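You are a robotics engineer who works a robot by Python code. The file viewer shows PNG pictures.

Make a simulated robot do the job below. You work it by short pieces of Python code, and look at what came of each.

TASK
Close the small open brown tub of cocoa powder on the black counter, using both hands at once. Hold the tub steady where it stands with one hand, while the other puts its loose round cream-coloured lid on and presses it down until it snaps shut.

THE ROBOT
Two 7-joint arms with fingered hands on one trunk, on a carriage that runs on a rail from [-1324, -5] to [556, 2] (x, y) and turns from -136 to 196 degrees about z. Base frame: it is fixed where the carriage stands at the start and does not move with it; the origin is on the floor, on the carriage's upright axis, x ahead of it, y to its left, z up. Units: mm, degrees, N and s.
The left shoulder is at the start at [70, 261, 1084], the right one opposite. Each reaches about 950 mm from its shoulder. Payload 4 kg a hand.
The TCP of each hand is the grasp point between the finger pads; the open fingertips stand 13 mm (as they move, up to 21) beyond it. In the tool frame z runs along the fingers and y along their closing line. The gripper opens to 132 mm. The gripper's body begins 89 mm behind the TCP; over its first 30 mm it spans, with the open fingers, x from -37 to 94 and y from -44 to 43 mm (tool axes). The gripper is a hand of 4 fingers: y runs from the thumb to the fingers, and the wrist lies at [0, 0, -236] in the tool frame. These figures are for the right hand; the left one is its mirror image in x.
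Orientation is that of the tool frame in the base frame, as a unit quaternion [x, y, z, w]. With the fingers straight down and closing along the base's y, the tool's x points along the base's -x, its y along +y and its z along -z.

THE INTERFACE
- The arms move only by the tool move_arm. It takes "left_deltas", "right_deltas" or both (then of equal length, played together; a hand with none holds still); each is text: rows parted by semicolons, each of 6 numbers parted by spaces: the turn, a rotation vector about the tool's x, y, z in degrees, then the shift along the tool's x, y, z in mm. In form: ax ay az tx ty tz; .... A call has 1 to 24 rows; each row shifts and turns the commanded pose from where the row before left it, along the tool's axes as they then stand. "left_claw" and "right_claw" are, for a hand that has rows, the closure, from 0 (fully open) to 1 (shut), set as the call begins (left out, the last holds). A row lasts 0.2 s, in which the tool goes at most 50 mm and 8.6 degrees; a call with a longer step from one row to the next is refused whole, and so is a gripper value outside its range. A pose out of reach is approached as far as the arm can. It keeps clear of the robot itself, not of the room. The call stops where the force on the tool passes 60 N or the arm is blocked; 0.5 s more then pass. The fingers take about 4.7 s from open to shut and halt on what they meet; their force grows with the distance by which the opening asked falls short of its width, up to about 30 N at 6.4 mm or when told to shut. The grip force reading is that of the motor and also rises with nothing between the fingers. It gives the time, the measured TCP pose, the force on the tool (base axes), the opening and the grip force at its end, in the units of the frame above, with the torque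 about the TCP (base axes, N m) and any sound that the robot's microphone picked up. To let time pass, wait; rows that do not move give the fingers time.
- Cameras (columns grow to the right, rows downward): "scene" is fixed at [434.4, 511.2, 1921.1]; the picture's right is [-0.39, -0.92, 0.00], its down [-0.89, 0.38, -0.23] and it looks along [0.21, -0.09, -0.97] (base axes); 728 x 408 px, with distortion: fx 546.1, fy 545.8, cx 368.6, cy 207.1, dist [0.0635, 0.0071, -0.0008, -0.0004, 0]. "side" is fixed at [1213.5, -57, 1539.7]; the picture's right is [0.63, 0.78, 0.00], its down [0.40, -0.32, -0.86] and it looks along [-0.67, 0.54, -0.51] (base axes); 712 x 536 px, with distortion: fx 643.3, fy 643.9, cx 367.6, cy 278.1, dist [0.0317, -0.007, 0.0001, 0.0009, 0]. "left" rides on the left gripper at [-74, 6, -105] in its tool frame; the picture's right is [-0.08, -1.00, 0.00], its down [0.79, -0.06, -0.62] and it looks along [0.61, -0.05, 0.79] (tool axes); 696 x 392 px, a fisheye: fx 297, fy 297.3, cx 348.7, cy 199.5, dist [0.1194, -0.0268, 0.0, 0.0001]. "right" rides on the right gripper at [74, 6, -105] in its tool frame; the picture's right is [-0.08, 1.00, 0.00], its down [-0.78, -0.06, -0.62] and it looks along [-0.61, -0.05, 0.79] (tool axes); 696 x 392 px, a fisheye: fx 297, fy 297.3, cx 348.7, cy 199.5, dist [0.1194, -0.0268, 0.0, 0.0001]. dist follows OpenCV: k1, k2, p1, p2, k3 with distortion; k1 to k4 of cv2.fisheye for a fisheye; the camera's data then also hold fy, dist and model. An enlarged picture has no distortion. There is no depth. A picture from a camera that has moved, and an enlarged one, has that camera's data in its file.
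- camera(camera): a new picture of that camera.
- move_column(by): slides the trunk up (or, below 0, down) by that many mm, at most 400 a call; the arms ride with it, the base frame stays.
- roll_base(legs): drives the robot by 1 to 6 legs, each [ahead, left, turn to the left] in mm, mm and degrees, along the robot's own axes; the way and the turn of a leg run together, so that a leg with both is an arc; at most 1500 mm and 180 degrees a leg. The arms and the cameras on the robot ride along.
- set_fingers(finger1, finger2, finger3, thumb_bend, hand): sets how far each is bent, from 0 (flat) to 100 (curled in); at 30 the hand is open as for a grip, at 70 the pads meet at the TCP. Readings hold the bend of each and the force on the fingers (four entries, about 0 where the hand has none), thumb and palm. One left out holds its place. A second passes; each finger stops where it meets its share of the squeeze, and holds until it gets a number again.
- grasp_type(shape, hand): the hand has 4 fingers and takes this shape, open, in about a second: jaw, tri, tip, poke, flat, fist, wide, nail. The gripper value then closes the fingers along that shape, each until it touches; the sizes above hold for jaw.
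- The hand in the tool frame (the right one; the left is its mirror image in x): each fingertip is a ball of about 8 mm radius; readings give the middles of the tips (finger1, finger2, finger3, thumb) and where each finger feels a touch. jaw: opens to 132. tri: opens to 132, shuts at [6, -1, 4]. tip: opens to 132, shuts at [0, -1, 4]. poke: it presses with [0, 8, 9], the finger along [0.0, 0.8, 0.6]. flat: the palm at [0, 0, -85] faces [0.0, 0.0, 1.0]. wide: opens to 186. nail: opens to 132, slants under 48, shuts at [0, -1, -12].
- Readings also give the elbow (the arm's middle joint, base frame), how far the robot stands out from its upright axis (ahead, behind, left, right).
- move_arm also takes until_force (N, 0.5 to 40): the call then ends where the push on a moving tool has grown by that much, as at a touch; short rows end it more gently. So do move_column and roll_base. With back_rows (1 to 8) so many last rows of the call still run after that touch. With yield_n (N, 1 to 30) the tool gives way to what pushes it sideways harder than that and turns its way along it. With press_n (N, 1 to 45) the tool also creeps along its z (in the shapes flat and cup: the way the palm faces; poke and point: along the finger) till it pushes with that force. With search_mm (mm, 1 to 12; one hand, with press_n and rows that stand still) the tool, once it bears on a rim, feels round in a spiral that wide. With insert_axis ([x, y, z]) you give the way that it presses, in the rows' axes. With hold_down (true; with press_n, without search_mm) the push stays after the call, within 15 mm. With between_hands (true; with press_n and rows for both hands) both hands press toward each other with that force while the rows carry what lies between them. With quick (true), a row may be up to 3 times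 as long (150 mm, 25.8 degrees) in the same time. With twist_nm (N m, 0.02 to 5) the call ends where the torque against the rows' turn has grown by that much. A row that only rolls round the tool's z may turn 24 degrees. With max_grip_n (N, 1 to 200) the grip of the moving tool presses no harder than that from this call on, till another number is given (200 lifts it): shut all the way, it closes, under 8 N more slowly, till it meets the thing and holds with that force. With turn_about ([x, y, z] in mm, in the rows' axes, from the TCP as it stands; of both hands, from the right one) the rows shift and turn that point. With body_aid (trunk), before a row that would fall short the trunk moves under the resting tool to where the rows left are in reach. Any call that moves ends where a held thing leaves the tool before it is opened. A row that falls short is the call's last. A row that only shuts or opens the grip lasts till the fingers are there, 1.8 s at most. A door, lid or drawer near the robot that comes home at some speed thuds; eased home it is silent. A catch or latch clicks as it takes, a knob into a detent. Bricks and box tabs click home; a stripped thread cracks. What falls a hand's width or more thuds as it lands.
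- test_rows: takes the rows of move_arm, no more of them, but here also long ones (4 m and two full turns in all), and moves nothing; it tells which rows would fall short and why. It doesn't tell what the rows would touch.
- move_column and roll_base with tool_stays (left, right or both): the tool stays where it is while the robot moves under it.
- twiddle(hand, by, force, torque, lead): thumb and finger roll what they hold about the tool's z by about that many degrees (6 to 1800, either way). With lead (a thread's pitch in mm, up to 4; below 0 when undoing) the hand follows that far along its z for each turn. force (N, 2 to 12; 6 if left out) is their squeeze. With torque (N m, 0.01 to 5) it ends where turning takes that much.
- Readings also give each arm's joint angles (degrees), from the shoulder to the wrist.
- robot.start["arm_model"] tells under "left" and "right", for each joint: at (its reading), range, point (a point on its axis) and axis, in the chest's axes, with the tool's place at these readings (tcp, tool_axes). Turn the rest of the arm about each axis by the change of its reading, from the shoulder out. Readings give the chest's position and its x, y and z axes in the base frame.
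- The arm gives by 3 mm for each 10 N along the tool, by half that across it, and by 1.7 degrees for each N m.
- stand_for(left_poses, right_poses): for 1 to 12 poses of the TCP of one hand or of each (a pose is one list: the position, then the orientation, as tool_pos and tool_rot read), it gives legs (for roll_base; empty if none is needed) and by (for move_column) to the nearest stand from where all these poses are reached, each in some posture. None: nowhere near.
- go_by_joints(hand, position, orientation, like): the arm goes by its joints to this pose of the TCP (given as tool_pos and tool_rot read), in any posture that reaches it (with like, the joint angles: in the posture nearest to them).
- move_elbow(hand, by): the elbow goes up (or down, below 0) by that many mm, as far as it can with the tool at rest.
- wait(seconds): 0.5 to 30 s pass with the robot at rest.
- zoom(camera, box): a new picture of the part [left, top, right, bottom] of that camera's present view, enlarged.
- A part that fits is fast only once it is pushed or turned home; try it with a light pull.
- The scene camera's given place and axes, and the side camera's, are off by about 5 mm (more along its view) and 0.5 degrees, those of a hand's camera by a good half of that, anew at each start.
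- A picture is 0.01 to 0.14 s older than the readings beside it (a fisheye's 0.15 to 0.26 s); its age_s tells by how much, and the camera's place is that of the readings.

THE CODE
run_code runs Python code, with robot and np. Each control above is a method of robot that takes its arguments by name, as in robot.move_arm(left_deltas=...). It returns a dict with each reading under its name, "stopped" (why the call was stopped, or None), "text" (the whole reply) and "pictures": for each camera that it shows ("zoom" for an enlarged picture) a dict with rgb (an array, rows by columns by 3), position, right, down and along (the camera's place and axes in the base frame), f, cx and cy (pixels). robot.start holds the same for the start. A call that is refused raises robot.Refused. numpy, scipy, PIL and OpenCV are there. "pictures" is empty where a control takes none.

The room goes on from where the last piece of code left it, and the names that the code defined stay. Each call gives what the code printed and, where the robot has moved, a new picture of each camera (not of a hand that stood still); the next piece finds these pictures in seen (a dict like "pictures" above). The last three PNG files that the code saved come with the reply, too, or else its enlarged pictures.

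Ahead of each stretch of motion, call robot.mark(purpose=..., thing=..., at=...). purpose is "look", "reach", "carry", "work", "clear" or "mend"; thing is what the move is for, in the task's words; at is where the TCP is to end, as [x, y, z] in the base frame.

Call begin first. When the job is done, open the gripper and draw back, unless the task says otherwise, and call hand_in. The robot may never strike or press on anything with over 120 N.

Request:
begin()

```text
The code runs in /workdir/runs/start0.
clock: 0.0
left_tool_pos: [374.7, 473.4, 1129.6]
left_tool_rot: [0.0, 1.0, 0.0, 0.0]
left_wrist_force: [-0.2, 0.4, 0.1]
left_wrist_torque: [0.02, -0.01, 0.03]
left_width: 131.9
left_gripper_force: 0.1
left_shape: jaw
left_bend: [30.0, 30.0, 30.0, 30.0]
left_finger forces: [0.1, 0.0, 0.0, 0.0, 0.0, 0.0]
left_fingertips: [[-23.1, 74.0, 5.3], [0.1, 75.1, 4.7], [22.8, 73.7, 4.4], [0.1, -76.0, 3.9]]
left_joint angles: [4.8, 115.4, 17.9, 97.9, -60.4, 107.1, -74.6]
left_elbow: [85.2, 592.6, 1255.0]
right_tool_pos: [551.6, 89.7, 1221.5]
right_tool_rot: [0.0, 1.0, 0.0, 0.001]
right_wrist_force: [-0.4, 0.6, 1.0]
right_wrist_torque: [-0.01, 0.0, 0.0]
right_width: 131.9
right_gripper_force: 0.0
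right_shape: jaw
right_bend: [30.0, 30.0, 30.0, 30.0]
right_finger forces: [0.1, 0.0, 0.0, 0.0, 0.0, 0.1]
right_fingertips: [[23.5, 73.9, 4.4], [0.0, 74.4, 5.3], [-22.7, 74.0, 5.1], [0.1, -75.1, 3.7]]
right_joint angles: [127.6, -14.2, -80.5, 42.4, 117.0, -115.2, -24.1]
right_elbow: [346.3, -138.2, 1304.0]
trunk travel left (down, up): [-561.0, 379.0]
robot x, y, heading: [-4.1, 4.3, 0.2]
stands out: [767.0, 1534.0, 669.0, 331.0]
chest position: [0.1, -0.5, 1084.2]
chest axes: [[1.0, 0.0, 0.0], [0.0, 1.0, 0.0], [0.0, 0.0, 1.0]]
at 0 s; pictures: scene, right, left, side
```

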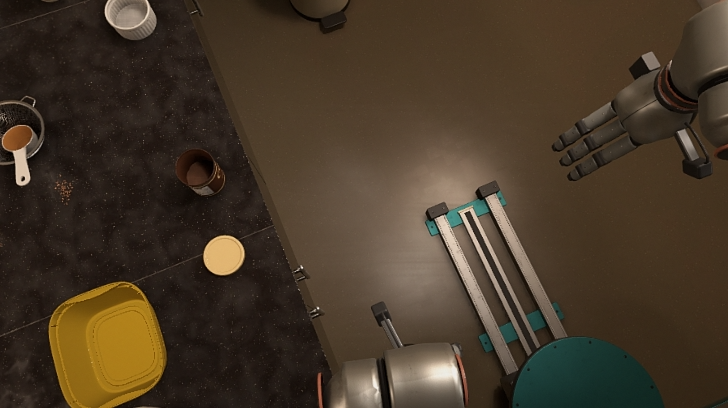

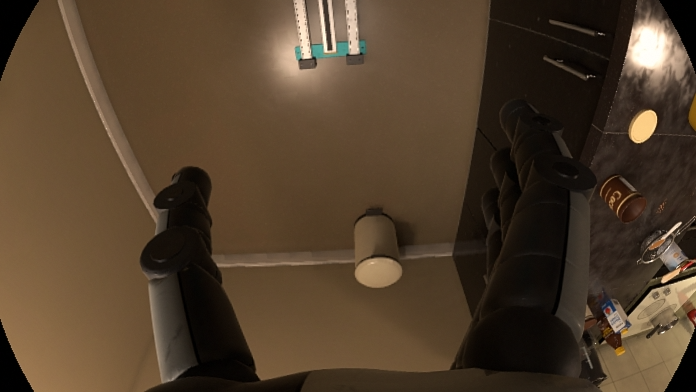

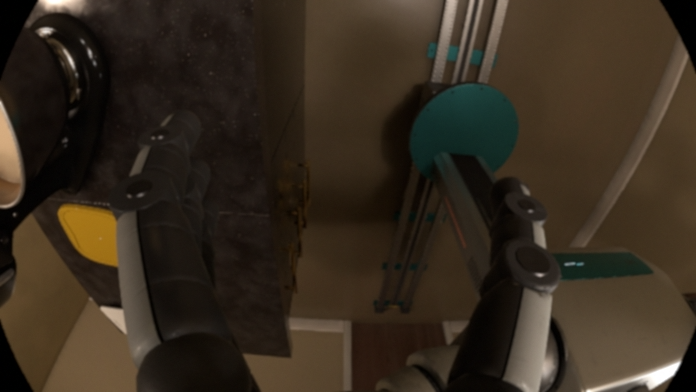

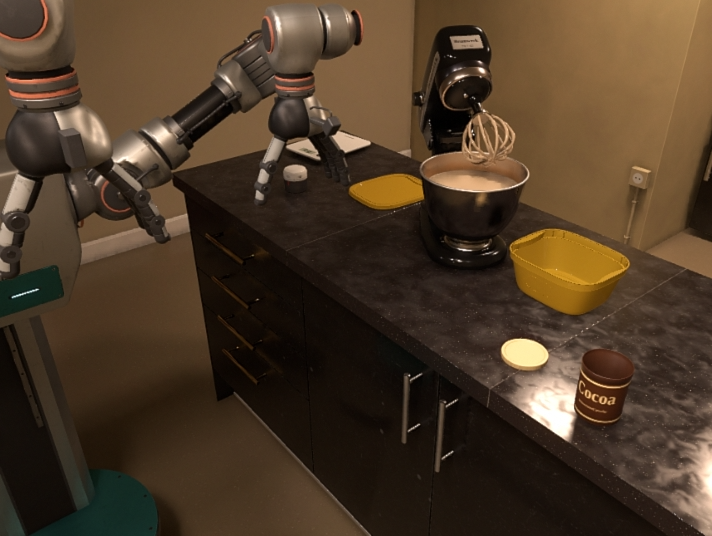

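```python
import numpy as np, cv2
from PIL import Image
print(robot.start.keys())
print(robot.start["arm_model"])
for k,v in robot.start["pictures"].items():
    print(k,{a:b for a,b in v.items() if a!='rgb'})
z1=robot.zoom(camera="scene",box=[150,130,290,290])
z2=robot.zoom(camera="side",box=[485,315,650,440])
for z in (z1,z2):
    p=z['pictures']['zoom']; print(p['rgb'].shape,{a:b for a,b in p.items() if a!='rgb'})
```

```text
dict_keys(['stopped', 'text', 'clock', 'left_tool_pos', 'left_tool_rot', 'left_wrist_force', 'left_wrist_torque', 'left_width', 'left_gripper_force', 'left_shape', 'left_bend', 'left_finger forces', 'left_fingertips', 'left_joint angles', 'left_elbow', 'right_tool_pos', 'right_tool_rot', 'right_wrist_force', 'right_wrist_torque', 'right_width', 'right_gripper_force', 'right_shape', 'right_bend', 'right_finger forces', 'right_fingertips', 'right_joint angles', 'right_elbow', 'trunk travel left (down, up)', 'robot x, y, heading', 'stands out', 'chest position', 'chest axes', 'pictures', 'arm_model'])
{'left': {'at': [4.78, 115.4, 17.89, 97.89, -60.42, 107.08, -74.56], 'range': [[-66.0, 170.0], [-23.0, 147.0], [-147.0, 147.0], [2.0, 144.0], [-164.0, 164.0], [-115.0, 115.0], [-172.0, 172.0]], 'point': [[70.0, 187.9, 0.0], [70.0, 261.0, 0.0], [66.0, 362.0, 47.8], [85.7, 593.5, 170.4], [185.9, 594.0, 216.3], [375.7, 474.4, 282.3], [375.7, 474.5, 227.3]], 'axis': [[0.0, -1.0, 0.0], [0.9965, 0.0, 0.0834], [0.0358, -0.9033, -0.4274], [0.3778, 0.4082, -0.8311], [-0.9214, 0.2545, -0.2939], [0.2661, 0.9639, 0.0003], [-0.0002, -0.0003, 1.0]], 'slides': [False, False, False, False, False, False, False], 'tcp': [375.8, 474.5, 45.9], 'tool_axes': [[-1.0, -0.0001, -0.0002], [-0.0001, 1.0, 0.0003], [0.0002, 0.0003, -1.0]]}, 'right': {'at': [127.58, -14.2, -80.47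, 42.44, 117.01, -115.16, -24.07], 'range': [[-66.0, 170.0], [-23.0, 147.0], [-147.0, 147.0], [2.0, 144.0], [-164.0, 164.0], [-115.0, 115.0], [-172.0, 172.0]], 'point': [[70.0, -187.9, 0.0], [70.0, -261.0, 0.0], [155.9, -233.6, 66.1], [347.1, -139.7, 219.7], [409.2, -69.2, 277.6], [551.3, 90.0, 373.1], [551.3, 90.0, 318.1]], 'axis': [[0.0, -1.0, 0.0], [0.6098, 0.0, -0.7926], [0.7683, 0.2454, 0.5912], [-0.5692, -0.1605, 0.8064], [0.3695, 0.8262, 0.4252], [0.9129, -0.4082, -0.0001], [0.0, 0.0, -1.0]], 'slides': [False, False, False, False, False, False, False], 'tcp': [551.3, 90.0, 136.8], 'tool_axes': [[-1.0, 0.0005, 0.0], [0.0005, 1.0, 0.0], [0.0, 0.0, -1.0]]}}
scene {'position': array([ 434.4,  511.2, 1921.1]), 'right': array([-0.3914, -0.9202,  0.    ]), 'down': array([-0.8948,  0.3806, -0.2334]), 'along': array([ 0.2148, -0.0914, -0.9724]), 'f': 546.1, 'cx': 368.6, 'cy': 207.1, 'fy': 545.8, 'dist': array([ 0.0635,  0.0071, -0.0008, -0.0004,  0.    ]), 'model': 'radial', 'age_s': 0.107}
right {'position': array([ 477.7,   95.3, 1325.4]), 'right': array([ 0.0778,  0.997 , -0.0011]), 'down': array([ 0.7849, -0.0607,  0.6166]), 'along': array([ 0.6147, -0.0489, -0.7872]), 'f': 297.0, 'cx': 348.7, 'cy': 199.5, 'fy': 297.3, 'dist': array([ 1.194e-01, -2.680e-02,  0.000e+00,  1.000e-04]), 'model': 'fisheye', 'age_s': 0.227}
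left {'position': array([ 450.2,  480.3, 1235.9]), 'right': array([ 7.640e-02, -9.971e-01, -5.000e-04]), 'down': array([-0.7849, -0.0605,  0.6166]), 'along': array([-0.6148, -0.0467, -0.7873]), 'f': 297.0, 'cx': 348.7, 'cy': 199.5, 'fy': 297.3, 'dist': array([ 1.194e-01, -2.680e-02,  0.000e+00,  1.000e-04]), 'model': 'fisheye', 'age_s': 0.18}
side {'position': array([1213.5,  -57. , 1539.7]), 'right': array([0.626 , 0.7798, 0.    ]), 'down': array([ 0.3976, -0.3192, -0.8603]), 'along': array([-0.6708,  0.5385, -0.5099]), 'f': 643.3, 'cx': 367.6, 'cy': 278.1, 'fy': 643.9, 'dist': array([ 0.0317, -0.007 ,  0.0001,  0.0009,  0.    ]), 'model': 'radial', 'age_s': 0.088}
(409, 728, 3) {'position': array([ 434.4,  511.2, 1921.1]), 'right': array([-0.3914, -0.9202,  0.    ]), 'down': array([-0.8948,  0.3806, -0.2334]), 'along': array([ 0.2148, -0.0914, -0.9724]), 'f': 1398.1, 'cx': 741.1, 'cy': 196.7, 'age_s': 0.107}
(539, 712, 3) {'position': array([1213.5,  -57. , 1539.7]), 'right': array([0.626 , 0.7798, 0.    ]), 'down': array([ 0.3976, -0.3192, -0.8603]), 'along': array([-0.6708,  0.5385, -0.5099]), 'f': 2781.8, 'cx': -503.3, 'cy': -158.2, 'age_s': 0.088}
at 0 s; pictures: 002_zoom.png, 003_zoom.png
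```

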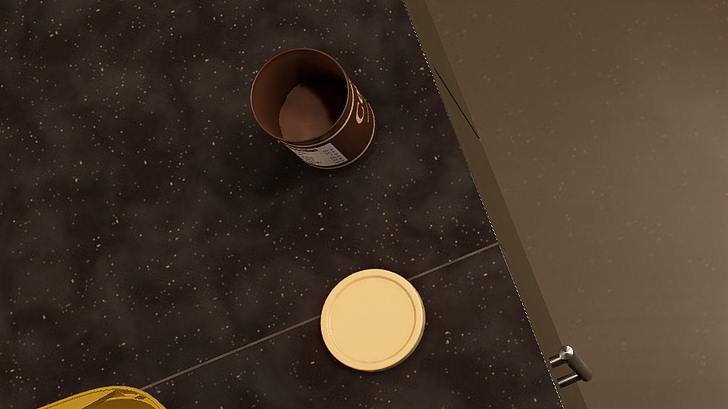

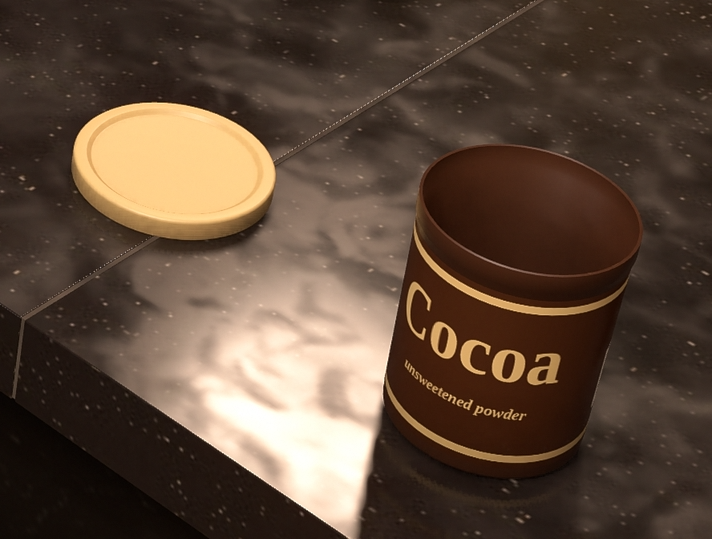

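```python
Z={}
Z['sc_tub']=robot.zoom(camera="scene",box=[141,138,261,206])['pictures']['zoom']
Z['sc_lid']=robot.zoom(camera="scene",box=[164,221,284,289])['pictures']['zoom']
Z['si_tub']=robot.zoom(camera="side",box=[544,340,664,430])['pictures']['zoom']
Z['si_lid']=robot.zoom(camera="side",box=[465,309,585,399])['pictures']['zoom']
for k,p in Z.items():
    print(k,p['rgb'].shape,p['f'],p['cx'],p['cy'])
    Image.fromarray(p['rgb']).save(k+'.png')
Image.fromarray(np.vstack([Z['sc_tub']['rgb'],Z['sc_lid']['rgb']])).save('a.png')
Image.fromarray(Z['si_tub']['rgb']).save('b.png')
Image.fromarray(Z['si_lid']['rgb']).save('c.png')
```

```text
sc_tub (409, 728, 3) 3290.5 1364.7 414.9
sc_lid (409, 728, 3) 3286.6 1227.7 -83.2
si_tub (539, 712, 3) 3863.2 -1053.9 -368.7
si_lid (539, 712, 3) 3839.1 -579.8 -182.0
at 0 s; pictures: a.png, b.png, c.png
```

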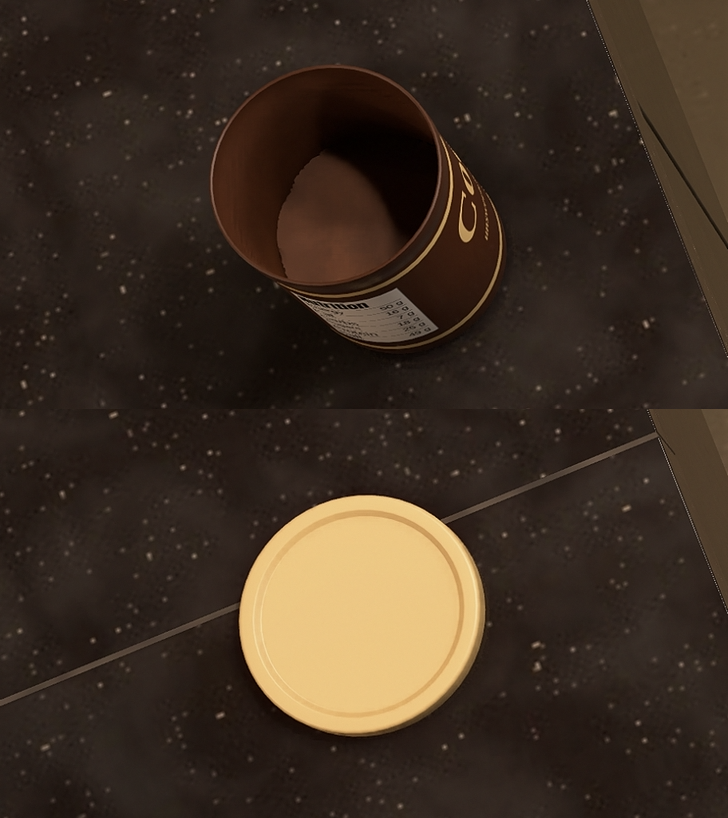

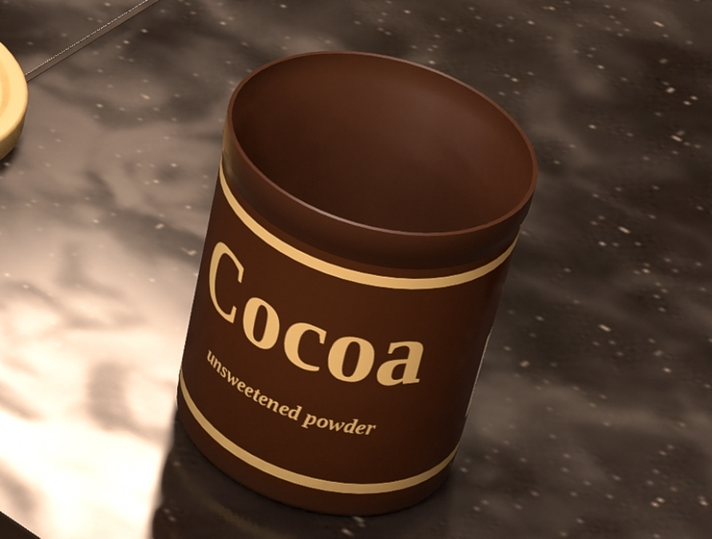

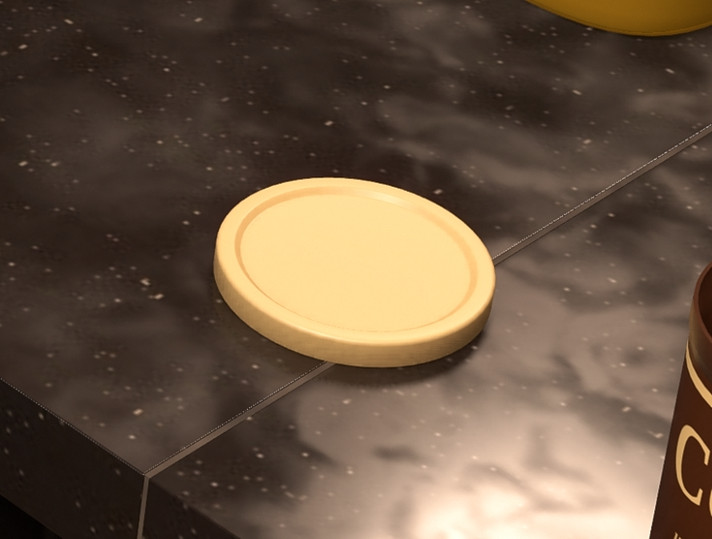

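```python
from scipy.optimize import least_squares
from scipy.spatial.transform import Rotation as Rot
def ray(p,u,v):
    m=p.get('model')
    if m is None or 'dist' not in p:
        x=(u-p['cx'])/p['f']; y=(v-p['cy'])/p.get('fy',p['f'])
    else:
        K=np.array([[p['f'],0,p['cx']],[0,p['fy'],p['cy']],[0,0,1.]])
        pt=np.array([[[u,v]]],float)
        if m=='fisheye': x,y=cv2.fisheye.undistortPoints(pt,K,np.array(p['dist'],float))[0,0]
        else: x,y=cv2.undistortPoints(pt,K,np.array(p['dist'],float))[0,0]
    d=np.array(p['right'])*x+np.array(p['down'])*y+np.array(p['along'])
    return np.array(p['position'],float),d/np.linalg.norm(d)
def proj(p,P):
    P=np.atleast_2d(P)-np.array(p['position'])
    c=np.stack([P@p['right'],P@p['down'],P@p['along']],1)
    m=p.get('model')
    if m is None or 'dist' not in p:
        return np.stack([p['cx']+p['f']*c[:,0]/c[:,2],p['cy']+p.get('fy',p['f'])*c[:,1]/c[:,2]],1)
    K=np.array([[p['f'],0,p['cx']],[0,p['fy'],p['cy']],[0,0,1.]])
    if m=='fisheye':
        r=np.hypot(c[:,0],c[:,1]); th=np.arctan2(r,c[:,2]); k=p['dist']
        td=th*(1+k[0]*th**2+k[1]*th**4+k[2]*th**6+k[3]*th**8)
        return np.stack([p['cx']+p['f']*td*c[:,0]/r,p['cy']+p['fy']*td*c[:,1]/r],1)
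    return cv2.projectPoints(c,np.zeros(3),np.zeros(3),K,np.array(p['dist'],float))[0][:,0]
def onz(p,u,v,z):
    o,d=ray(p,u,v); return o+d*(z-o[2])/d[2]
def tri(obs):
    A=np.zeros((3,3));b=np.zeros(3)
    rs=[ray(*o) for o in obs]
    for o,d in rs:
        M=np.eye(3)-np.outer(d,d);A+=M;b+=M@o
    X=np.linalg.solve(A,b)
    return X,[np.linalg.norm(np.cross(X-o,d)) for o,d in rs]
rim_sc=[(211,180),(220,138),(250,95),(290,72),(335,65),(380,75),(420,107),(441,155),(437,210),(408,254),(370,276),(325,285),(280,280),(240,256),(217,218)]
rim_si=[(228,112),(240,80),(280,58),(340,51),(400,59),(460,81),(510,118),(537,165),(527,203),(490,226),(430,235),(370,228),(310,207),(260,175),(235,142)]
def fitc(p,pts,z):
    P=np.array([onz(p,u,v,z)[:2] for u,v in pts])
    r=least_squares(lambda a:np.linalg.norm(P-a[:2],axis=1)-a[2],[*P.mean(0),35])
    return r.x,np.abs(r.fun).max()
for z in range(900,1001,10):
    print(z,*fitc(Z['sc_tub'],rim_sc,z),*fitc(Z['si_tub'],rim_si,z))
print('seam corner',tri([(Z['sc_lid'],658,435-409),(Z['si_lid'],147,475)]))
print('lid top centre',tri([(Z['sc_lid'],359,613-409),(Z['si_lid'],355,259)]))
```

```text
900 [865.63444794 694.08589351  37.7592262 ] 1.0589972613294734 [817.26905243 749.93070929  39.23324368] 0.45167319843391596
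910 [861.4112137 692.2948261  37.3894365] 1.048626119797234 [823.46306443 737.31650405  38.61993676] 0.44461249525046753
920 [857.18797946 690.50375869  37.0196468 ] 1.0382549782613069 [829.65707643 724.70229881  38.00662984] 0.437551791947115
930 [852.96474523 688.71269127  36.64985711] 1.0278838369069874 [835.85108843 712.08809356  37.39332292] 0.4304910886796094
940 [848.74151099 686.92162386  36.28006741] 1.0175126953786418 [842.04510043 699.47388832  36.780016  ] 0.42343038541940103
950 [844.51827675 685.13055645  35.91027771] 1.0071415540318966 [848.23911243 686.85968308  36.16670908] 0.4163696822073959
960 [840.29504251 683.33948904  35.54048801] 0.9967704124510277 [854.43312443 674.24547784  35.55340216] 0.4093089788693476
970 [836.07180828 681.54842162  35.17069831] 0.9863992710825968 [860.62713643 661.6312726   34.94009524] 0.4022482756775574
980 [831.84857404 679.75735421  34.80090861] 0.9760281296252842 [866.82114843 649.01706736  34.32678832] 0.39518757250025516
990 [827.6253398  677.9662868   34.43111891] 0.965656988049318 [873.01516043 636.40286212  33.7134814 ] 0.38812686913143324
1000 [823.40210557 676.17521938  34.06132921] 0.9552858466762544 [879.20917242 623.78865688  33.10017448] 0.381066165888285
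seam corner (array([709.56092854, 599.33850159, 856.19858424]), [np.float64(0.5381520217551181), np.float64(0.538152021755047)])
lid top centre (array([689.94199821, 708.31473055, 865.75645884]), [np.float64(0.4935911062522683), np.float64(0.4935911062523182)])
at 0 s; pictures: none, as the robot has not moved
```

```python
def lidmask(p,seed):
    im=p['rgb'].astype(int)
    m=((im[...,0]>120)&(im[...,0]-im[...,2]>60)&(im[...,1]>90)).astype(np.uint8)
    n,l=cv2.connectedComponents(m); m=(l==l[seed[1],seed[0]]).astype(np.uint8)
    cs,_=cv2.findContours(m,cv2.RETR_EXTERNAL,cv2.CHAIN_APPROX_NONE)
    return max(cs,key=len)[:,0].astype(float)
th=np.linspace(0,2*np.pi,181)[:-1]
def circ(c,r,z): return np.stack([c[0]+r*np.cos(th),c[1]+r*np.sin(th),z+0*th],1)
def sil_res(p,pts,c,r,z0,z1):
    uv=proj(p,np.vstack([circ(c,r,z0),circ(c,r,z1)])).astype(np.float32)
    h=cv2.convexHull(uv)
    return np.array([cv2.pointPolygonTest(h,(float(u),float(v)),True) for u,v in pts])
c1=lidmask(Z['sc_lid'],(359,204))[::6]; c2=lidmask(Z['si_lid'],(355,259))[::6]
for zc in (852,856,860):
  for p,c in ((Z['sc_lid'],c1),(Z['si_lid'],c2)):
    r=least_squares(lambda a:sil_res(p,c,a[:2],a[2],zc,zc+a[3]),[690,708,38,10],diff_step=1e-4,loss='soft_l1')
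    print(zc,r.x.round(1),np.abs(r.fun).mean())
# tub bottom
bot_si=[(178,410),(190,445),(230,480),(290,506),(350,515),(400,509),(435,492)]
for z in (850,854,858,862): print(z,fitc(Z['si_tub'],bot_si,z))
S=robot.start['pictures']
for n,uv in dict(edge1=(185,0),edge2=(273,226),edge3=(330,372),ybox1=(135,285),ybox2=(165,365),ram=(130,20),sieve=(20,130)).items():
    print(n,onz(S['scene'],*uv,856).round(), onz(S['scene'],*uv,930).round())
print('ybox rim',tri([(S['scene'],50,325),(S['side'],628,262)]))
for n,uv in dict(mixbase=(465,255),edge=(300,265),e2=(175,175)).items(): print(n,onz(S['side'],*uv,856).round())
Z['r']=robot.zoom(camera="right",box=[570,90,696,240])['pictures']['zoom']
im=Z['r']['rgb'].copy()
for P in (circ((846.5,686),36,950),circ((690,708),38,866)):
    for u,v in proj(Z['r'],P)[::4]: cv2.circle(im,(int(u),int(v)),1,(0,255,0),-1)
Image.fromarray(im).save('a.png')
```

```text
852 [691.9 709.5  39.1   4.8] 0.8784760247890737
852 [685.3 715.5  39.3   8.5] 1.482957132721558
856 [690.9 708.8  38.9   4.8] 0.8784966370900282
856 [688.3 711.   39.1   8.5] 1.4829827516800926
860 [690.  708.   38.8   4.8] 0.878490089081914
860 [691.4 706.5  38.9   8.4] 1.482944790400253
850 (array([843.50531769, 695.78757388,  34.4907209 ]), np.float64(0.6403818077447809))
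854 (array([845.65114737, 691.42168974,  34.29068772]), np.float64(0.6366678345163379))
858 (array([847.79697705, 687.05580559,  34.09065454]), np.float64(0.6329538613494776))
862 (array([849.94280673, 682.68992144,  33.89062136]), np.float64(0.6292398881926999))
edge1 [1250.  596.  856.] [1193.  590.  930.]
edge2 [708. 601. 856.] [689. 595. 930.]
edge3 [407. 601. 856.] [409. 594. 930.]
ybox1 [703. 883. 856.] [685. 857. 930.]
ybox2 [540. 876. 856.] [533. 850. 930.]
ram [1248.  719.  856.] [1191.  705.  930.]
sieve [1092.  996.  856.] [1046.  962.  930.]
ybox rim (array([ 678.00024524, 1011.01650103,  930.63208285]), [np.float64(3.214591598140174), np.float64(3.2145915981403217)])
mixbase [371. 896. 856.]
edge [180. 586. 856.]
e2 [-477.  597.  856.]
at 0 s; pictures: a.png
```

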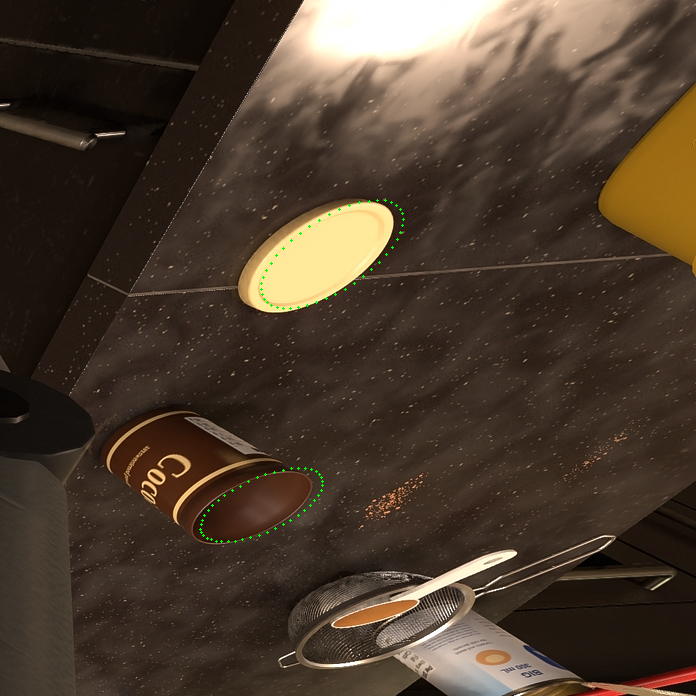

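```python
def R_side(az,s):
    a,s=np.radians([az,s]); z=np.array([np.cos(a)*np.cos(s),np.sin(a)*np.cos(s),-np.sin(s)])
    y=np.array([np.sin(a),-np.cos(a),0]); return np.stack([np.cross(y,z),y,z],1)
def R_down(az):
    a=np.radians(az); y=np.array([np.cos(a),np.sin(a),0]); z=np.array([0,0,-1.]); return np.stack([np.cross(y,z),y,z],1)
def pose(p,R): return [*map(float,p),*map(float,Rot.from_matrix(R).as_quat())]
AM=robot.start['arm_model']
def fk(h,q):
    m=AM[h]; R=np.eye(3); t=np.zeros(3); pts=[]
    for i in range(7):
        p=np.array(m['point'][i]); a=np.array(m['axis'][i]); a/=np.linalg.norm(a)
        pts.append(R@p+t)
        Ri=Rot.from_rotvec(a*np.radians(q[i]-m['at'][i])).as_matrix()
        t=t+R@(p-Ri@p); R=R@Ri
    return R@np.array(m['tcp'])+t, R@np.array(m['tool_axes']).T, pts
def ik(h,p,R,base,q0,w=0.02):
    Rb=Rot.from_euler('z',base[2],degrees=True).as_matrix(); o=np.array([base[0],base[1],base[3]])
    pc=Rb.T@(np.array(p)-o); Rc=Rb.T@R; rg=np.array(AM[h]['range']); q0=np.clip(q0,rg[:,0]+.1,rg[:,1]-.1)
    def f(q):
        a,b,_=fk(h,q); return np.r_[a-pc,3*np.degrees(Rot.from_matrix(b@Rc.T).as_rotvec()),w*(q-q0)]
    r=least_squares(f,q0,bounds=(rg[:,0],rg[:,1]))
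    return r.x,np.linalg.norm(r.fun[:6]),Rb@fk(h,r.x)[2][3]+o
tub=np.array([846.5,686]); lid=np.array([690.,708]); ZC=857
print(robot.stand_for(left_poses=[pose([*lid,878],R_down(105)),pose([*tub,1000],R_down(105)),pose([*tub,960],R_down(105))],right_poses=[pose([*tub,898],R_side(100,15)),pose(np.r_[tub,898]-110*R_side(100,15)[:,2],R_side(100,15))])['text'])
for base in ([540,2,40,1084],[540,2,50,1084],[480,2,45,1084]):
    print(base)
    q=np.array(AM['left']['at'])
    for p in ([*lid,960],[*lid,878],[*tub,1000],[*tub,960]):
        q,e,el=ik('left',p,R_down(100),base,q); print(' L',q.round(),round(e,1),el.round())
    Rr=R_side(95,15)
    for q0 in (AM['right']['at'],[20,20,0,90,0,0,0]):
      q=np.array(q0,float)
      for d in (110,0):
        q,e,el=ik('right',np.r_[tub,898]-d*Rr[:,2],Rr,base,q); print(' R',q.round(),round(e,1),el.round())
print('mixer bowl rim', [onz(S['side'],u,v,1060).round() for u,v in ((420,170),(528,172),(470,192))])
print('left cam mixer base edge',onz(S['left'],108,85,860).round(),'bowl rim',onz(S['left'],24,170,1060).round())
```

```text
legs: [[553.5, 2.0, 0.0], [0.0, 0.0, 30.0]]
by: -100.0
[540, 2, 40, 1084]
 L [ -41.  129.   28.   80.  -58.   77. -110.] 0.0 [ 388.  579. 1252.]
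 L [ -49.  128.   27.   83.  -60.   68. -108.] 0.0 [ 397.  593. 1223.]
 L [ -60.  147.   52.   56.  -58.   88. -106.] 0.0 [ 533.  574. 1229.]
 L [ -63.  146.   52.   58.  -59.   84. -105.] 0.0 [ 531.  581. 1214.]
 R [ 126.  -23. -142.   97.  164.   44.   80.] 6.1 [ 875.  155. 1262.]
 R [ 106.  -23. -132.   67.  164.   24.   61.] 8.6 [ 904.  185. 1155.]
 R [ 27. -23. -39.  97.  12. -58.  82.] 0.0 [790.  85. 797.]
 R [ 44. -23. -50.  68.  15. -36.  97.] 0.0 [843. 135. 859.]
[540, 2, 50, 1084]
 L [ -52.  144.   36.   70.  -51.   76. -115.] 0.0 [ 399.  555. 1256.]
 L [ -59.  144.   35.   73.  -53.   68. -113.] 0.0 [ 407.  570. 1223.]
 L [ -66.  147.   68.   65.  -67.   78. -102.] 51.1 [ 444.  572. 1207.]
 L [ -66.  147.   62.   67.  -64.   72. -102.] 50.9 [ 444.  573. 1204.]
 R [ 127.  -13. -147.  107.  164.   50.   79.] 12.2 [ 900.  185. 1279.]
 R [ 115.  -20. -147.   80.  164.   36.   78.] 10.4 [ 882.  228. 1205.]
 R [ 22. -23. -28. 107.   8. -64.  76.] 0.0 [762. 108. 783.]
 R [ 35. -23. -32.  80.   9. -46.  84.] 0.0 [799. 155. 823.]
[480, 2, 45, 1084]
 L [ -53.  145.   35.   67.  -50.   77. -113.] 0.0 [ 393.  567. 1252.]
 L [ -60.  144.   34.   70.  -52.   68. -111.] 0.0 [ 400.  581. 1219.]
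 L [ -66.  147.   66.   61.  -66.   76. -101.] 55.9 [ 434.  578. 1206.]
 L [ -66.  147.   60.   64.  -63.   70. -101.] 55.7 [ 433.  579. 1203.]
 R [ 121.   -6. -140.  100.  164.   40.   67.] 0.2 [ 902.  142. 1253.]
 R [ 109.  -17. -140.   71.  162.   27.   70.] 0.0 [ 863.  197. 1177.]
 R [ 28. -23. -24. 100.  17. -63.  71.] 0.0 [733. 108. 799.]
 R [ 41. -23. -30.  72.  20. -44.  77.] 0.0 [772. 151. 848.]
mixer bowl rim [array([ 313.,  803., 1060.]), array([ 458.,  964., 1060.]), array([ 455.,  799., 1060.])]
left cam mixer base edge [340. 822. 860.] bowl rim [ 325.  787. 1060.]
at 0 s; pictures: scene, side
```

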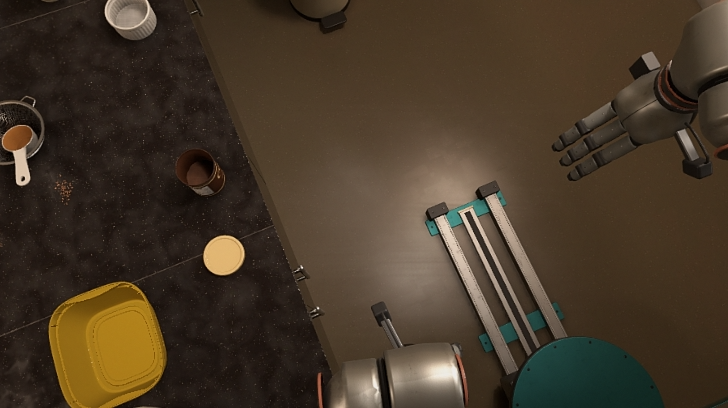

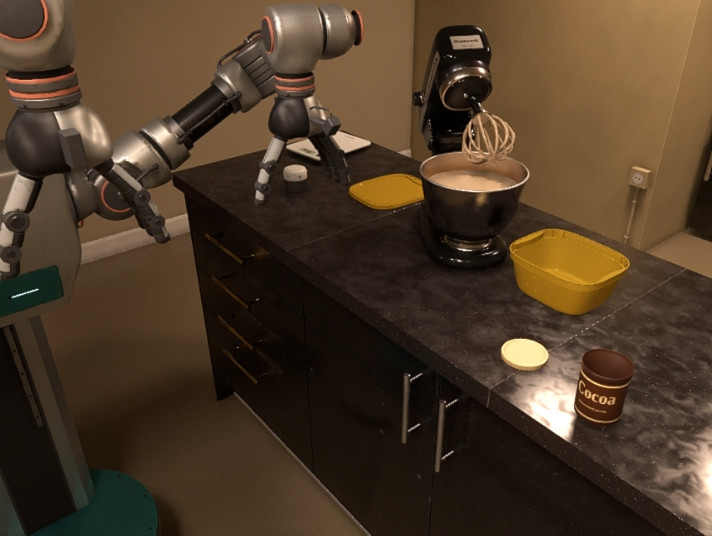

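```python
from scipy.spatial.transform import Slerp
def ikm(h,p,R,base,q0):
    Rb=Rot.from_euler('z',base[2],degrees=True).as_matrix(); o=np.array([base[0],base[1],base[3]])
    pc=Rb.T@(np.array(p)-o); Rc=Rb.T@R; rg=np.array(AM[h]['range']); q0=np.clip(q0,rg[:,0]+.1,rg[:,1]-.1)
    def f(q):
        a,b,_=fk(h,q); mg=np.minimum(q-rg[:,0],rg[:,1]-q)
        return np.r_[a-pc,3*np.degrees(Rot.from_matrix(b@Rc.T).as_rotvec()),0.03*(q-q0),0.06*np.maximum(0,25-mg)]
    r=least_squares(f,q0,bounds=(rg[:,0],rg[:,1]),max_nfev=25)
    q=r.x
    return q,np.linalg.norm(r.fun[:6]),Rb@fk(h,q)[2][3]+o,np.minimum(q-rg[:,0],rg[:,1]-q).min()
def track(h,base,goals,n=6):
    Rb=Rot.from_euler('z',base[2],degrees=True).as_matrix(); o=np.array([base[0],base[1],base[3]])
    q=np.array(AM[h]['at']); p,R,_=fk(h,q); p=Rb@p+o; R=Rb@R; out=[]
    for k,(p1,R1) in enumerate(goals):
        sl=Slerp([0,1],Rot.from_matrix([R,R1])); em=0
        for t in np.linspace(0,1,(n if k==0 else 1)+1)[1:]:
            q,e,el,mg=ikm(h,p+(np.array(p1)-p)*t,sl(t).as_matrix(),base,q); em=max(em,e)
        p,R=np.array(p1,float),R1; out.append((q.round(),round(em,1),el.round(),round(mg)))
    return out
import time; t0=time.time()
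for base in ([553,2,34,1084],[553,2,39,1084],[553,2,39,1010]):
    print(base)
    for o in track('left',base,[([*lid,878],R_down(105)),([*tub,1000],R_down(105)),([*tub,960],R_down(105))],3): print('  L',*o)
    for az,s in ((95,15),(110,15)):
        Rr=R_side(az,s)
        for o in track('right',base,[(np.r_[tub,898]-110*Rr[:,2],Rr),(np.r_[tub,898],Rr)],8): print('  R',az,s,*o)
print(time.time()-t0)
```

```text
[553, 2, 34, 1084]
  L [ -36.  118.   17.   89.  -66.   70. -101.] 0.0 [ 392.  600. 1214.] 29
  L [ -48.  139.   35.   67.  -52.   82. -101.] 0.0 [ 532.  579. 1262.] 8
  L [-51. 138.  36.  70. -55.  79. -99.] 0.0 [ 531.  589. 1244.] 9
  R 95 15 [ 121.  -23. -133.   92.  164.   37.   70.] 7.9 [ 910.  129. 1239.] 0
  R 95 15 [  94.  -23. -114.   59.  164.   15.   38.] 18.0 [ 936.  153. 1095.] 0
  R 110 15 [ 103.   -5. -115.   85.  145.   12.   54.] 0.0 [1023.   79. 1152.] 18
  R 110 15 [  89.  -21. -106.   54.  133.   -2.   55.] 0.0 [ 946.  147. 1067.] 2
[553, 2, 39, 1084]
  L [ -45.  126.   24.   85.  -61.   68. -103.] 0.0 [ 398.  592. 1225.] 21
  L [ -53.  146.   39.   61.  -50.   83. -103.] 0.1 [ 535.  568. 1256.] 1
  L [ -56.  145.   40.   64.  -53.   79. -101.] 0.0 [ 534.  577. 1239.] 2
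  R 95 15 [ 125.  -23. -140.   97.  164.   43.   78.] 8.9 [ 891.  151. 1259.] 0
  R 95 15 [ 104.  -23. -128.   66.  164.   23.   56.] 12.0 [ 921.  181. 1144.] 0
  R 110 15 [ 106.   -1. -120.   91.  147.   17.   56.] 0.0 [1033.   95. 1174.] 17
  R 110 15 [  94.  -15. -114.   63.  139.    6.   57.] 0.0 [ 967.  162. 1098.] 8
[553, 2, 39, 1010]
  L [ -39.  126.   27.   83.  -60.   77. -104.] 0.0 [ 388.  581. 1172.] 21
  L [ -53.  147.   50.   53.  -56.   95. -104.] 0.1 [ 540.  563. 1188.] 0
  L [ -55.  145.   49.   57.  -56.   90. -102.] 0.0 [ 534.  571. 1177.] 2
  R 95 15 [ 137.  -23. -139.   99.  164.   38.   86.] 8.2 [ 859.  126. 1238.] 0
  R 95 15 [ 115.  -23. -129.   69.  164.   20.   66.] 15.3 [ 908.  170. 1131.] 0
  R 110 15 [ 116.   -1. -120.   93.  147.   15.   64.] 0.1 [1017.   82. 1160.] 17
  R 110 15 [ 105.  -15. -116.   67.  141.    6.   67.] 0.0 [ 961.  156. 1087.] 8
1.6470744609832764
at 0 s; pictures: none, as the robot has not moved
```

```python
Rb=Rot.from_euler('z',36,degrees=True).as_matrix()
at=Rb@np.array(robot.start['left_tool_pos'])+[550,2,0]
robot.mark(purpose="reach",thing="lid and tub of cocoa powder",at=[float(x) for x in at])
r=robot.roll_base(legs=[[550,2,0],[0,0,36]])
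print(r['text'])
```

```text
clock: 5.0
left_tool_pos: [569.7, 607.9, 1130.2]
left_tool_rot: [-0.313, 0.95, 0.0, 0.0]
left_wrist_force: [-0.3, 0.3, 0.5]
left_wrist_torque: [0.01, 0.0, 0.02]
left_width: 131.9
left_gripper_force: 0.0
left_shape: jaw
left_bend: [30.0, 30.0, 30.0, 30.0]
left_finger forces: [0.0, 0.0, 0.0, 0.0, 0.1, 0.0]
left_fingertips: [[-23.1, 74.0, 5.3], [0.1, 75.1, 4.7], [22.8, 73.7, 4.4], [0.1, -76.0, 3.9]]
left_joint angles: [4.8, 115.4, 17.9, 97.9, -60.4, 107.1, -74.6]
left_elbow: [263.4, 529.4, 1253.8]
right_tool_pos: [937.6, 402.3, 1221.4]
right_tool_rot: [-0.313, 0.95, 0.0, -0.001]
right_wrist_force: [0.3, 0.1, 0.2]
right_wrist_torque: [0.02, 0.01, 0.0]
right_width: 131.9
right_gripper_force: 0.2
right_shape: jaw
right_bend: [30.0, 30.0, 30.0, 30.0]
right_finger forces: [0.1, 0.0, 0.0, 0.0, 0.0, 0.0]
right_fingertips: [[23.5, 73.9, 4.4], [0.0, 74.4, 5.3], [-22.7, 74.0, 5.1], [0.1, -75.1, 3.7]]
right_joint angles: [127.6, -14.2, -80.5, 42.4, 117.0, -115.2, -24.1]
right_elbow: [910.6, 97.7, 1302.6]
trunk travel left (down, up): [-561.0, 379.0]
robot x, y, heading: [548.8, 4.0, 36.5]
stands out: [599.0, 1750.0, 1330.0, 331.0]
chest position: [548.6, 1.8, 1084.3]
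chest axes: [[0.8039, 0.5948, -0.0004], [-0.5948, 0.8039, 0.0005], [0.0006, -0.0002, 1.0]]
at 5 s; pictures: scene, right, left, side
```

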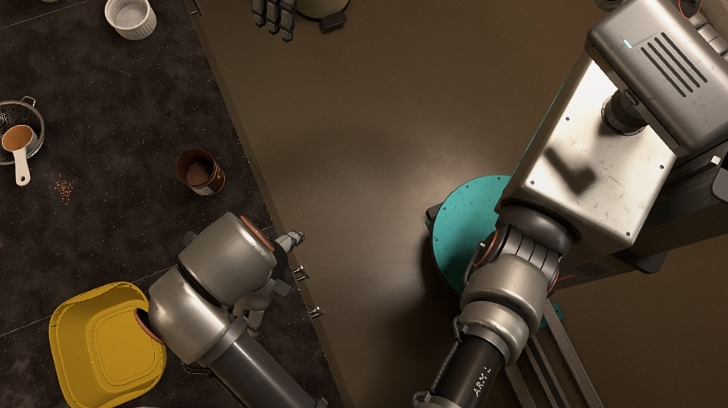

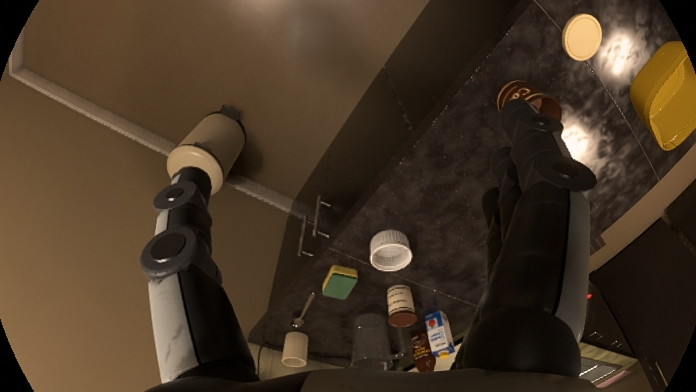

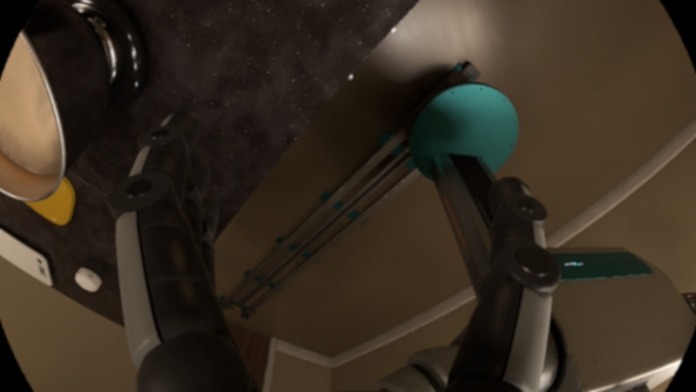

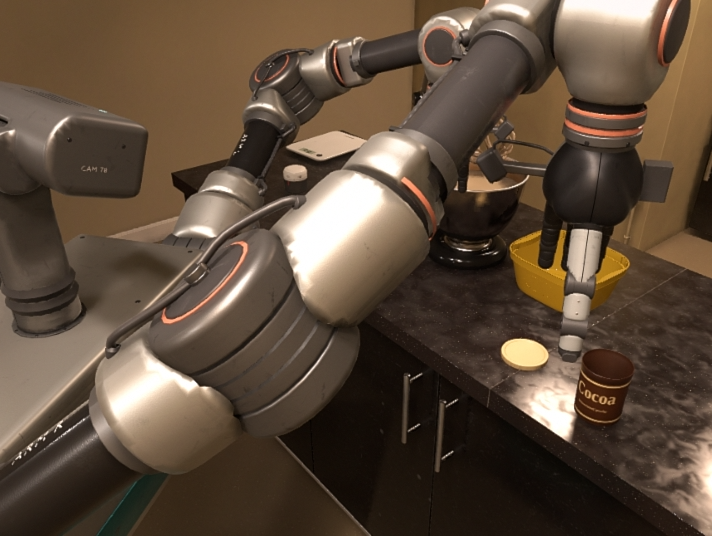

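```python
def TP(r,h): return np.array(r[h+'_tool_pos'],float),Rot.from_quat(r[h+'_tool_rot']).as_matrix()
S1=dict(seen)
pr,Rr0=TP(r,'right')
zz=robot.zoom(camera="side",box=[440,60,712,380])['pictures']['zoom']
im=zz['rgb'].copy()
for x in range(-100,101,20):
    for z in range(-200,21,20):
        u,v=proj(zz,pr+Rr0@np.array([x,0,z]))[0]; cv2.circle(im,(int(u),int(v)),2 if (x==0 or z%100==0) else 1,(0,255,0),-1)
Image.fromarray(im).resize((im.shape[1]*2,im.shape[0]*2)).save('a.png')
def ontool(p,u,v,pt,Rt,y=0):
    o,d=ray(p,u,v); o=Rt.T@(o-pt); d=Rt.T@d; return o+d*(y-o[1])/d[1]
for uv in ((645,161),(672,162),(665,203),(640,200)):
    print(uv,[ontool(S1['side'],*uv,pr,Rr0,y).round() for y in (-10,0,10)])
p0,R0=TP(robot.start,'right')
for uv in ((651,51),(629,66),(660,66),(636,79)):
    print(uv,[ontool(S['scene'],*uv,p0,R0,y).round() for y in (-10,0,10)])
```

```text
(645, 161) [array([ -35.,  -10., -138.]), array([ -37.,    0., -135.]), array([ -39.,   10., -131.])]
(672, 162) [array([ -55.,  -10., -139.]), array([ -57.,    0., -136.]), array([ -59.,   10., -132.])]
(665, 203) [array([ -57.,  -10., -105.]), array([ -60.,    0., -101.]), array([-62.,  10., -97.])]
(640, 200) [array([ -39.,  -10., -105.]), array([ -40.,    0., -101.]), array([-42.,  10., -97.])]
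(651, 51) [array([ -57.,  -10., -110.]), array([ -53.,    0., -123.]), array([ -49.,   10., -137.])]
(629, 66) [array([-63., -10., -63.]), array([-59.,   0., -77.]), array([-55.,  10., -92.])]
(660, 66) [array([ -36.,  -10., -110.]), array([ -32.,    0., -123.]), array([ -29.,   10., -137.])]
(636, 79) [array([-44., -10., -62.]), array([-41.,   0., -76.]), array([-37.,  10., -91.])]
at 5 s; pictures: a.png
```

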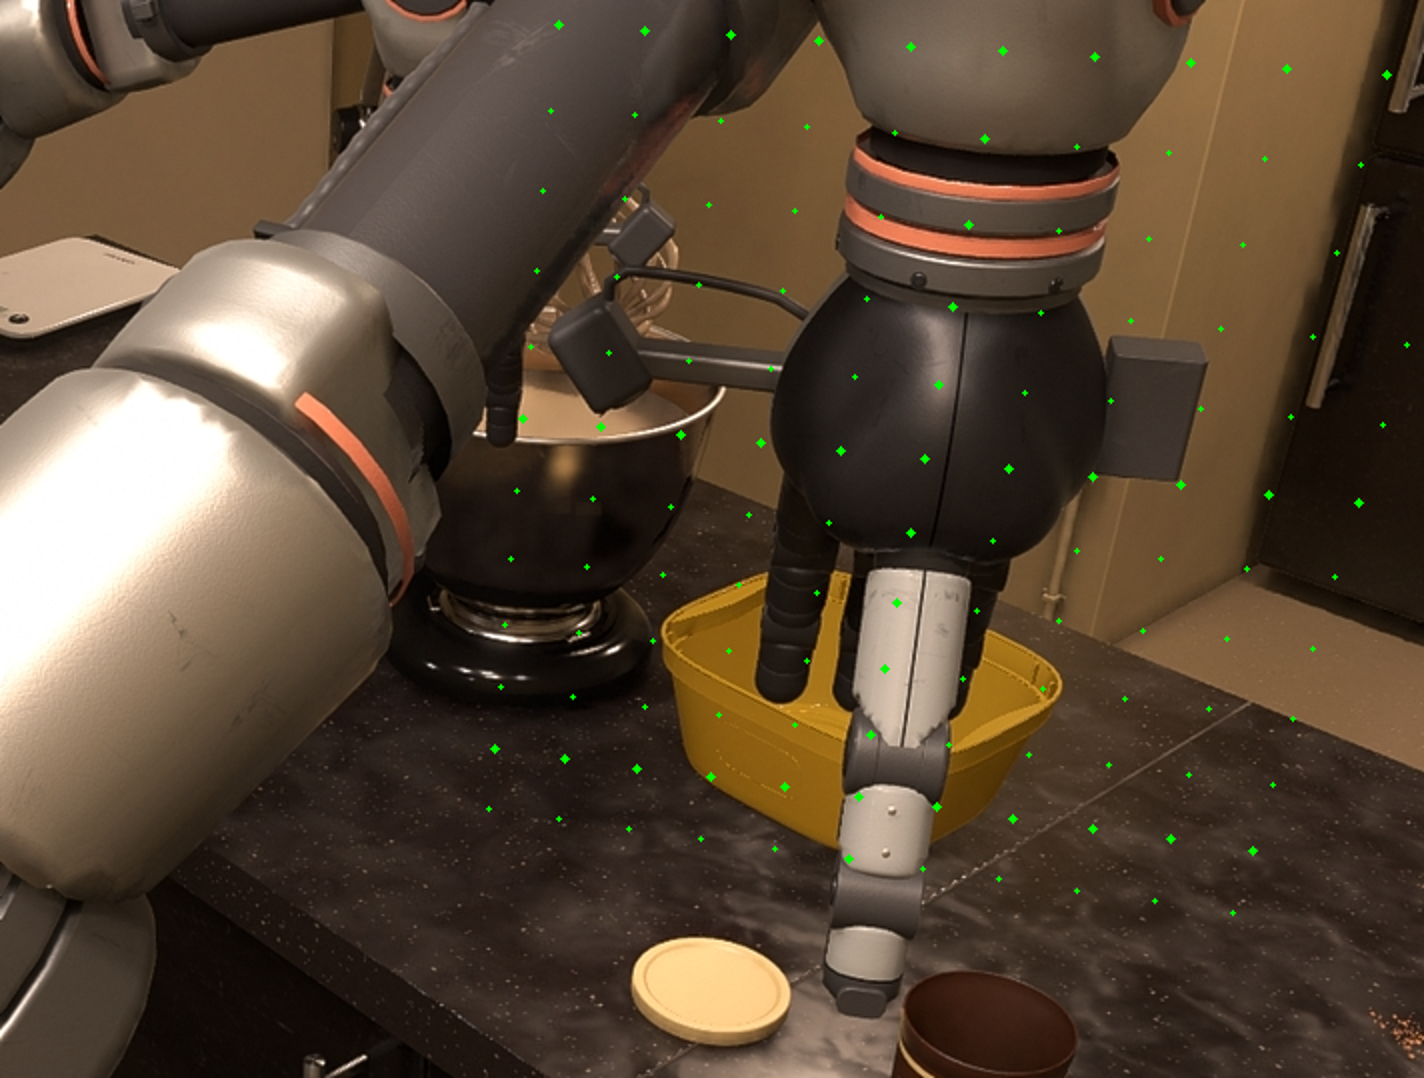

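```python
def rows_from(poses):
    out=[];ma=mt=0
    for (p0,R0),(p1,R1) in zip(poses[:-1],poses[1:]):
        a=np.degrees(Rot.from_matrix(R0.T@R1).as_rotvec()); t=R0.T@(p1-p0)
        ma=max(ma,np.linalg.norm(a)); mt=max(mt,np.linalg.norm(t))
        out.append(' '.join('%.3f'%v for v in (*a,*t)))
    assert ma<8.6 and mt<50,(ma,mt)
    return '; '.join(out)
def ease(n,k=3):
    w=np.array([min(1,(i+1)/(k+1),(n-i)/(k+1)) for i in range(n)]); return np.r_[0,np.cumsum(w)/w.sum()].clip(0,1)
def line(a,b,n,k=3):
    sl=Slerp([0,1],Rot.from_matrix([a[1],b[1]]))
    return [(np.array(a[0])+(np.array(b[0],float)-a[0])*t,sl(t).as_matrix()) for t in ease(n,k)]
RR=R_side(113,16); RL=R_down(113)
cur={'left':TP(r,'left'),'right':TP(r,'right')}
gR=(np.r_[tub,898]-105*RR[:,2],RR); gL=(np.r_[lid,945],RL)
PR=line(cur['right'],gR,22); PL=line(cur['left'],gL,22)
hp=np.array([[x,y,z] for x in(-35,35) for y in(-85,85) for z in(13,-50)]+[[-60,0,-100],[-60,0,-135],[94,0,-110],[-60,0,-236]])
for p,R in PR[10:]:
    W=p+hp@R.T; ov=W[W[:,1]>585]
    print(p.round(), 'min z over counter',ov[:,2].min().round() if len(ov) else None,'tub',np.linalg.norm(W[:,:2]-tub,axis=1).min().round())
print(robot.test_rows(left_deltas=rows_from(PL),right_deltas=rows_from(PR))['text'])
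# the whole job, in long rows
def long_rows(poses):
    return '; '.join(' '.join('%.3f'%v for v in (*np.degrees(Rot.from_matrix(a[1].T@b[1]).as_rotvec()),*(a[1].T@(b[0]-a[0])))) for a,b in zip(poses[:-1],poses[1:]))
hR=(np.r_[tub,898],RR)
print(robot.test_rows(left_deltas=long_rows([cur['left'],gL,(np.r_[lid,877],RL),(np.r_[lid,995],RL),(np.r_[tub,995],RL),(np.r_[tub,945],RL)]),right_deltas=long_rows([cur['right'],gR,hR,hR,hR,hR]))['text'])
```

```text
[ 914.  488. 1090.] min z over counter None tub 123.0
[ 912.  498. 1074.] min z over counter None tub 116.0
[ 909.  508. 1059.] min z over counter 1054.0 tub 111.0
[ 906.  518. 1043.] min z over counter 1036.0 tub 107.0
[ 904.  528. 1028.] min z over counter 1018.0 tub 105.0
[ 901.  538. 1012.] min z over counter 999.0 tub 105.0
[898. 548. 997.] min z over counter 980.0 tub 106.0
[895. 558. 981.] min z over counter 960.0 tub 107.0
[893. 568. 966.] min z over counter 940.0 tub 110.0
[890. 578. 950.] min z over counter 920.0 tub 112.0
[888. 586. 939.] min z over counter 905.0 tub 114.0
[887. 591. 931.] min z over counter 895.0 tub 115.0
[886. 593. 927.] min z over counter 890.0 tub 116.0
every row is in reach
left fingertips at the last pose, as now bent (base frame): [[681.0, 784.0, 941.0], [660.0, 775.0, 941.0], [639.0, 766.0, 941.0], [718.0, 637.0, 942.0]]
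right fingertips at the last pose, as now bent (base frame): [[951.0, 633.0, 947.0], [953.0, 627.0, 925.0], [956.0, 621.0, 903.0], [816.0, 568.0, 925.0]]
every row is in reach
left fingertips at the last pose, as now bent (base frame): [[837.0, 763.0, 940.0], [816.0, 754.0, 940.0], [795.0, 745.0, 940.0], [875.0, 616.0, 941.0]]
right fingertips at the last pose, as now bent (base frame): [[911.0, 725.0, 918.0], [914.0, 720.0, 896.0], [916.0, 714.0, 874.0], [777.0, 661.0, 896.0]]
at 5 s; pictures: scene, side
```

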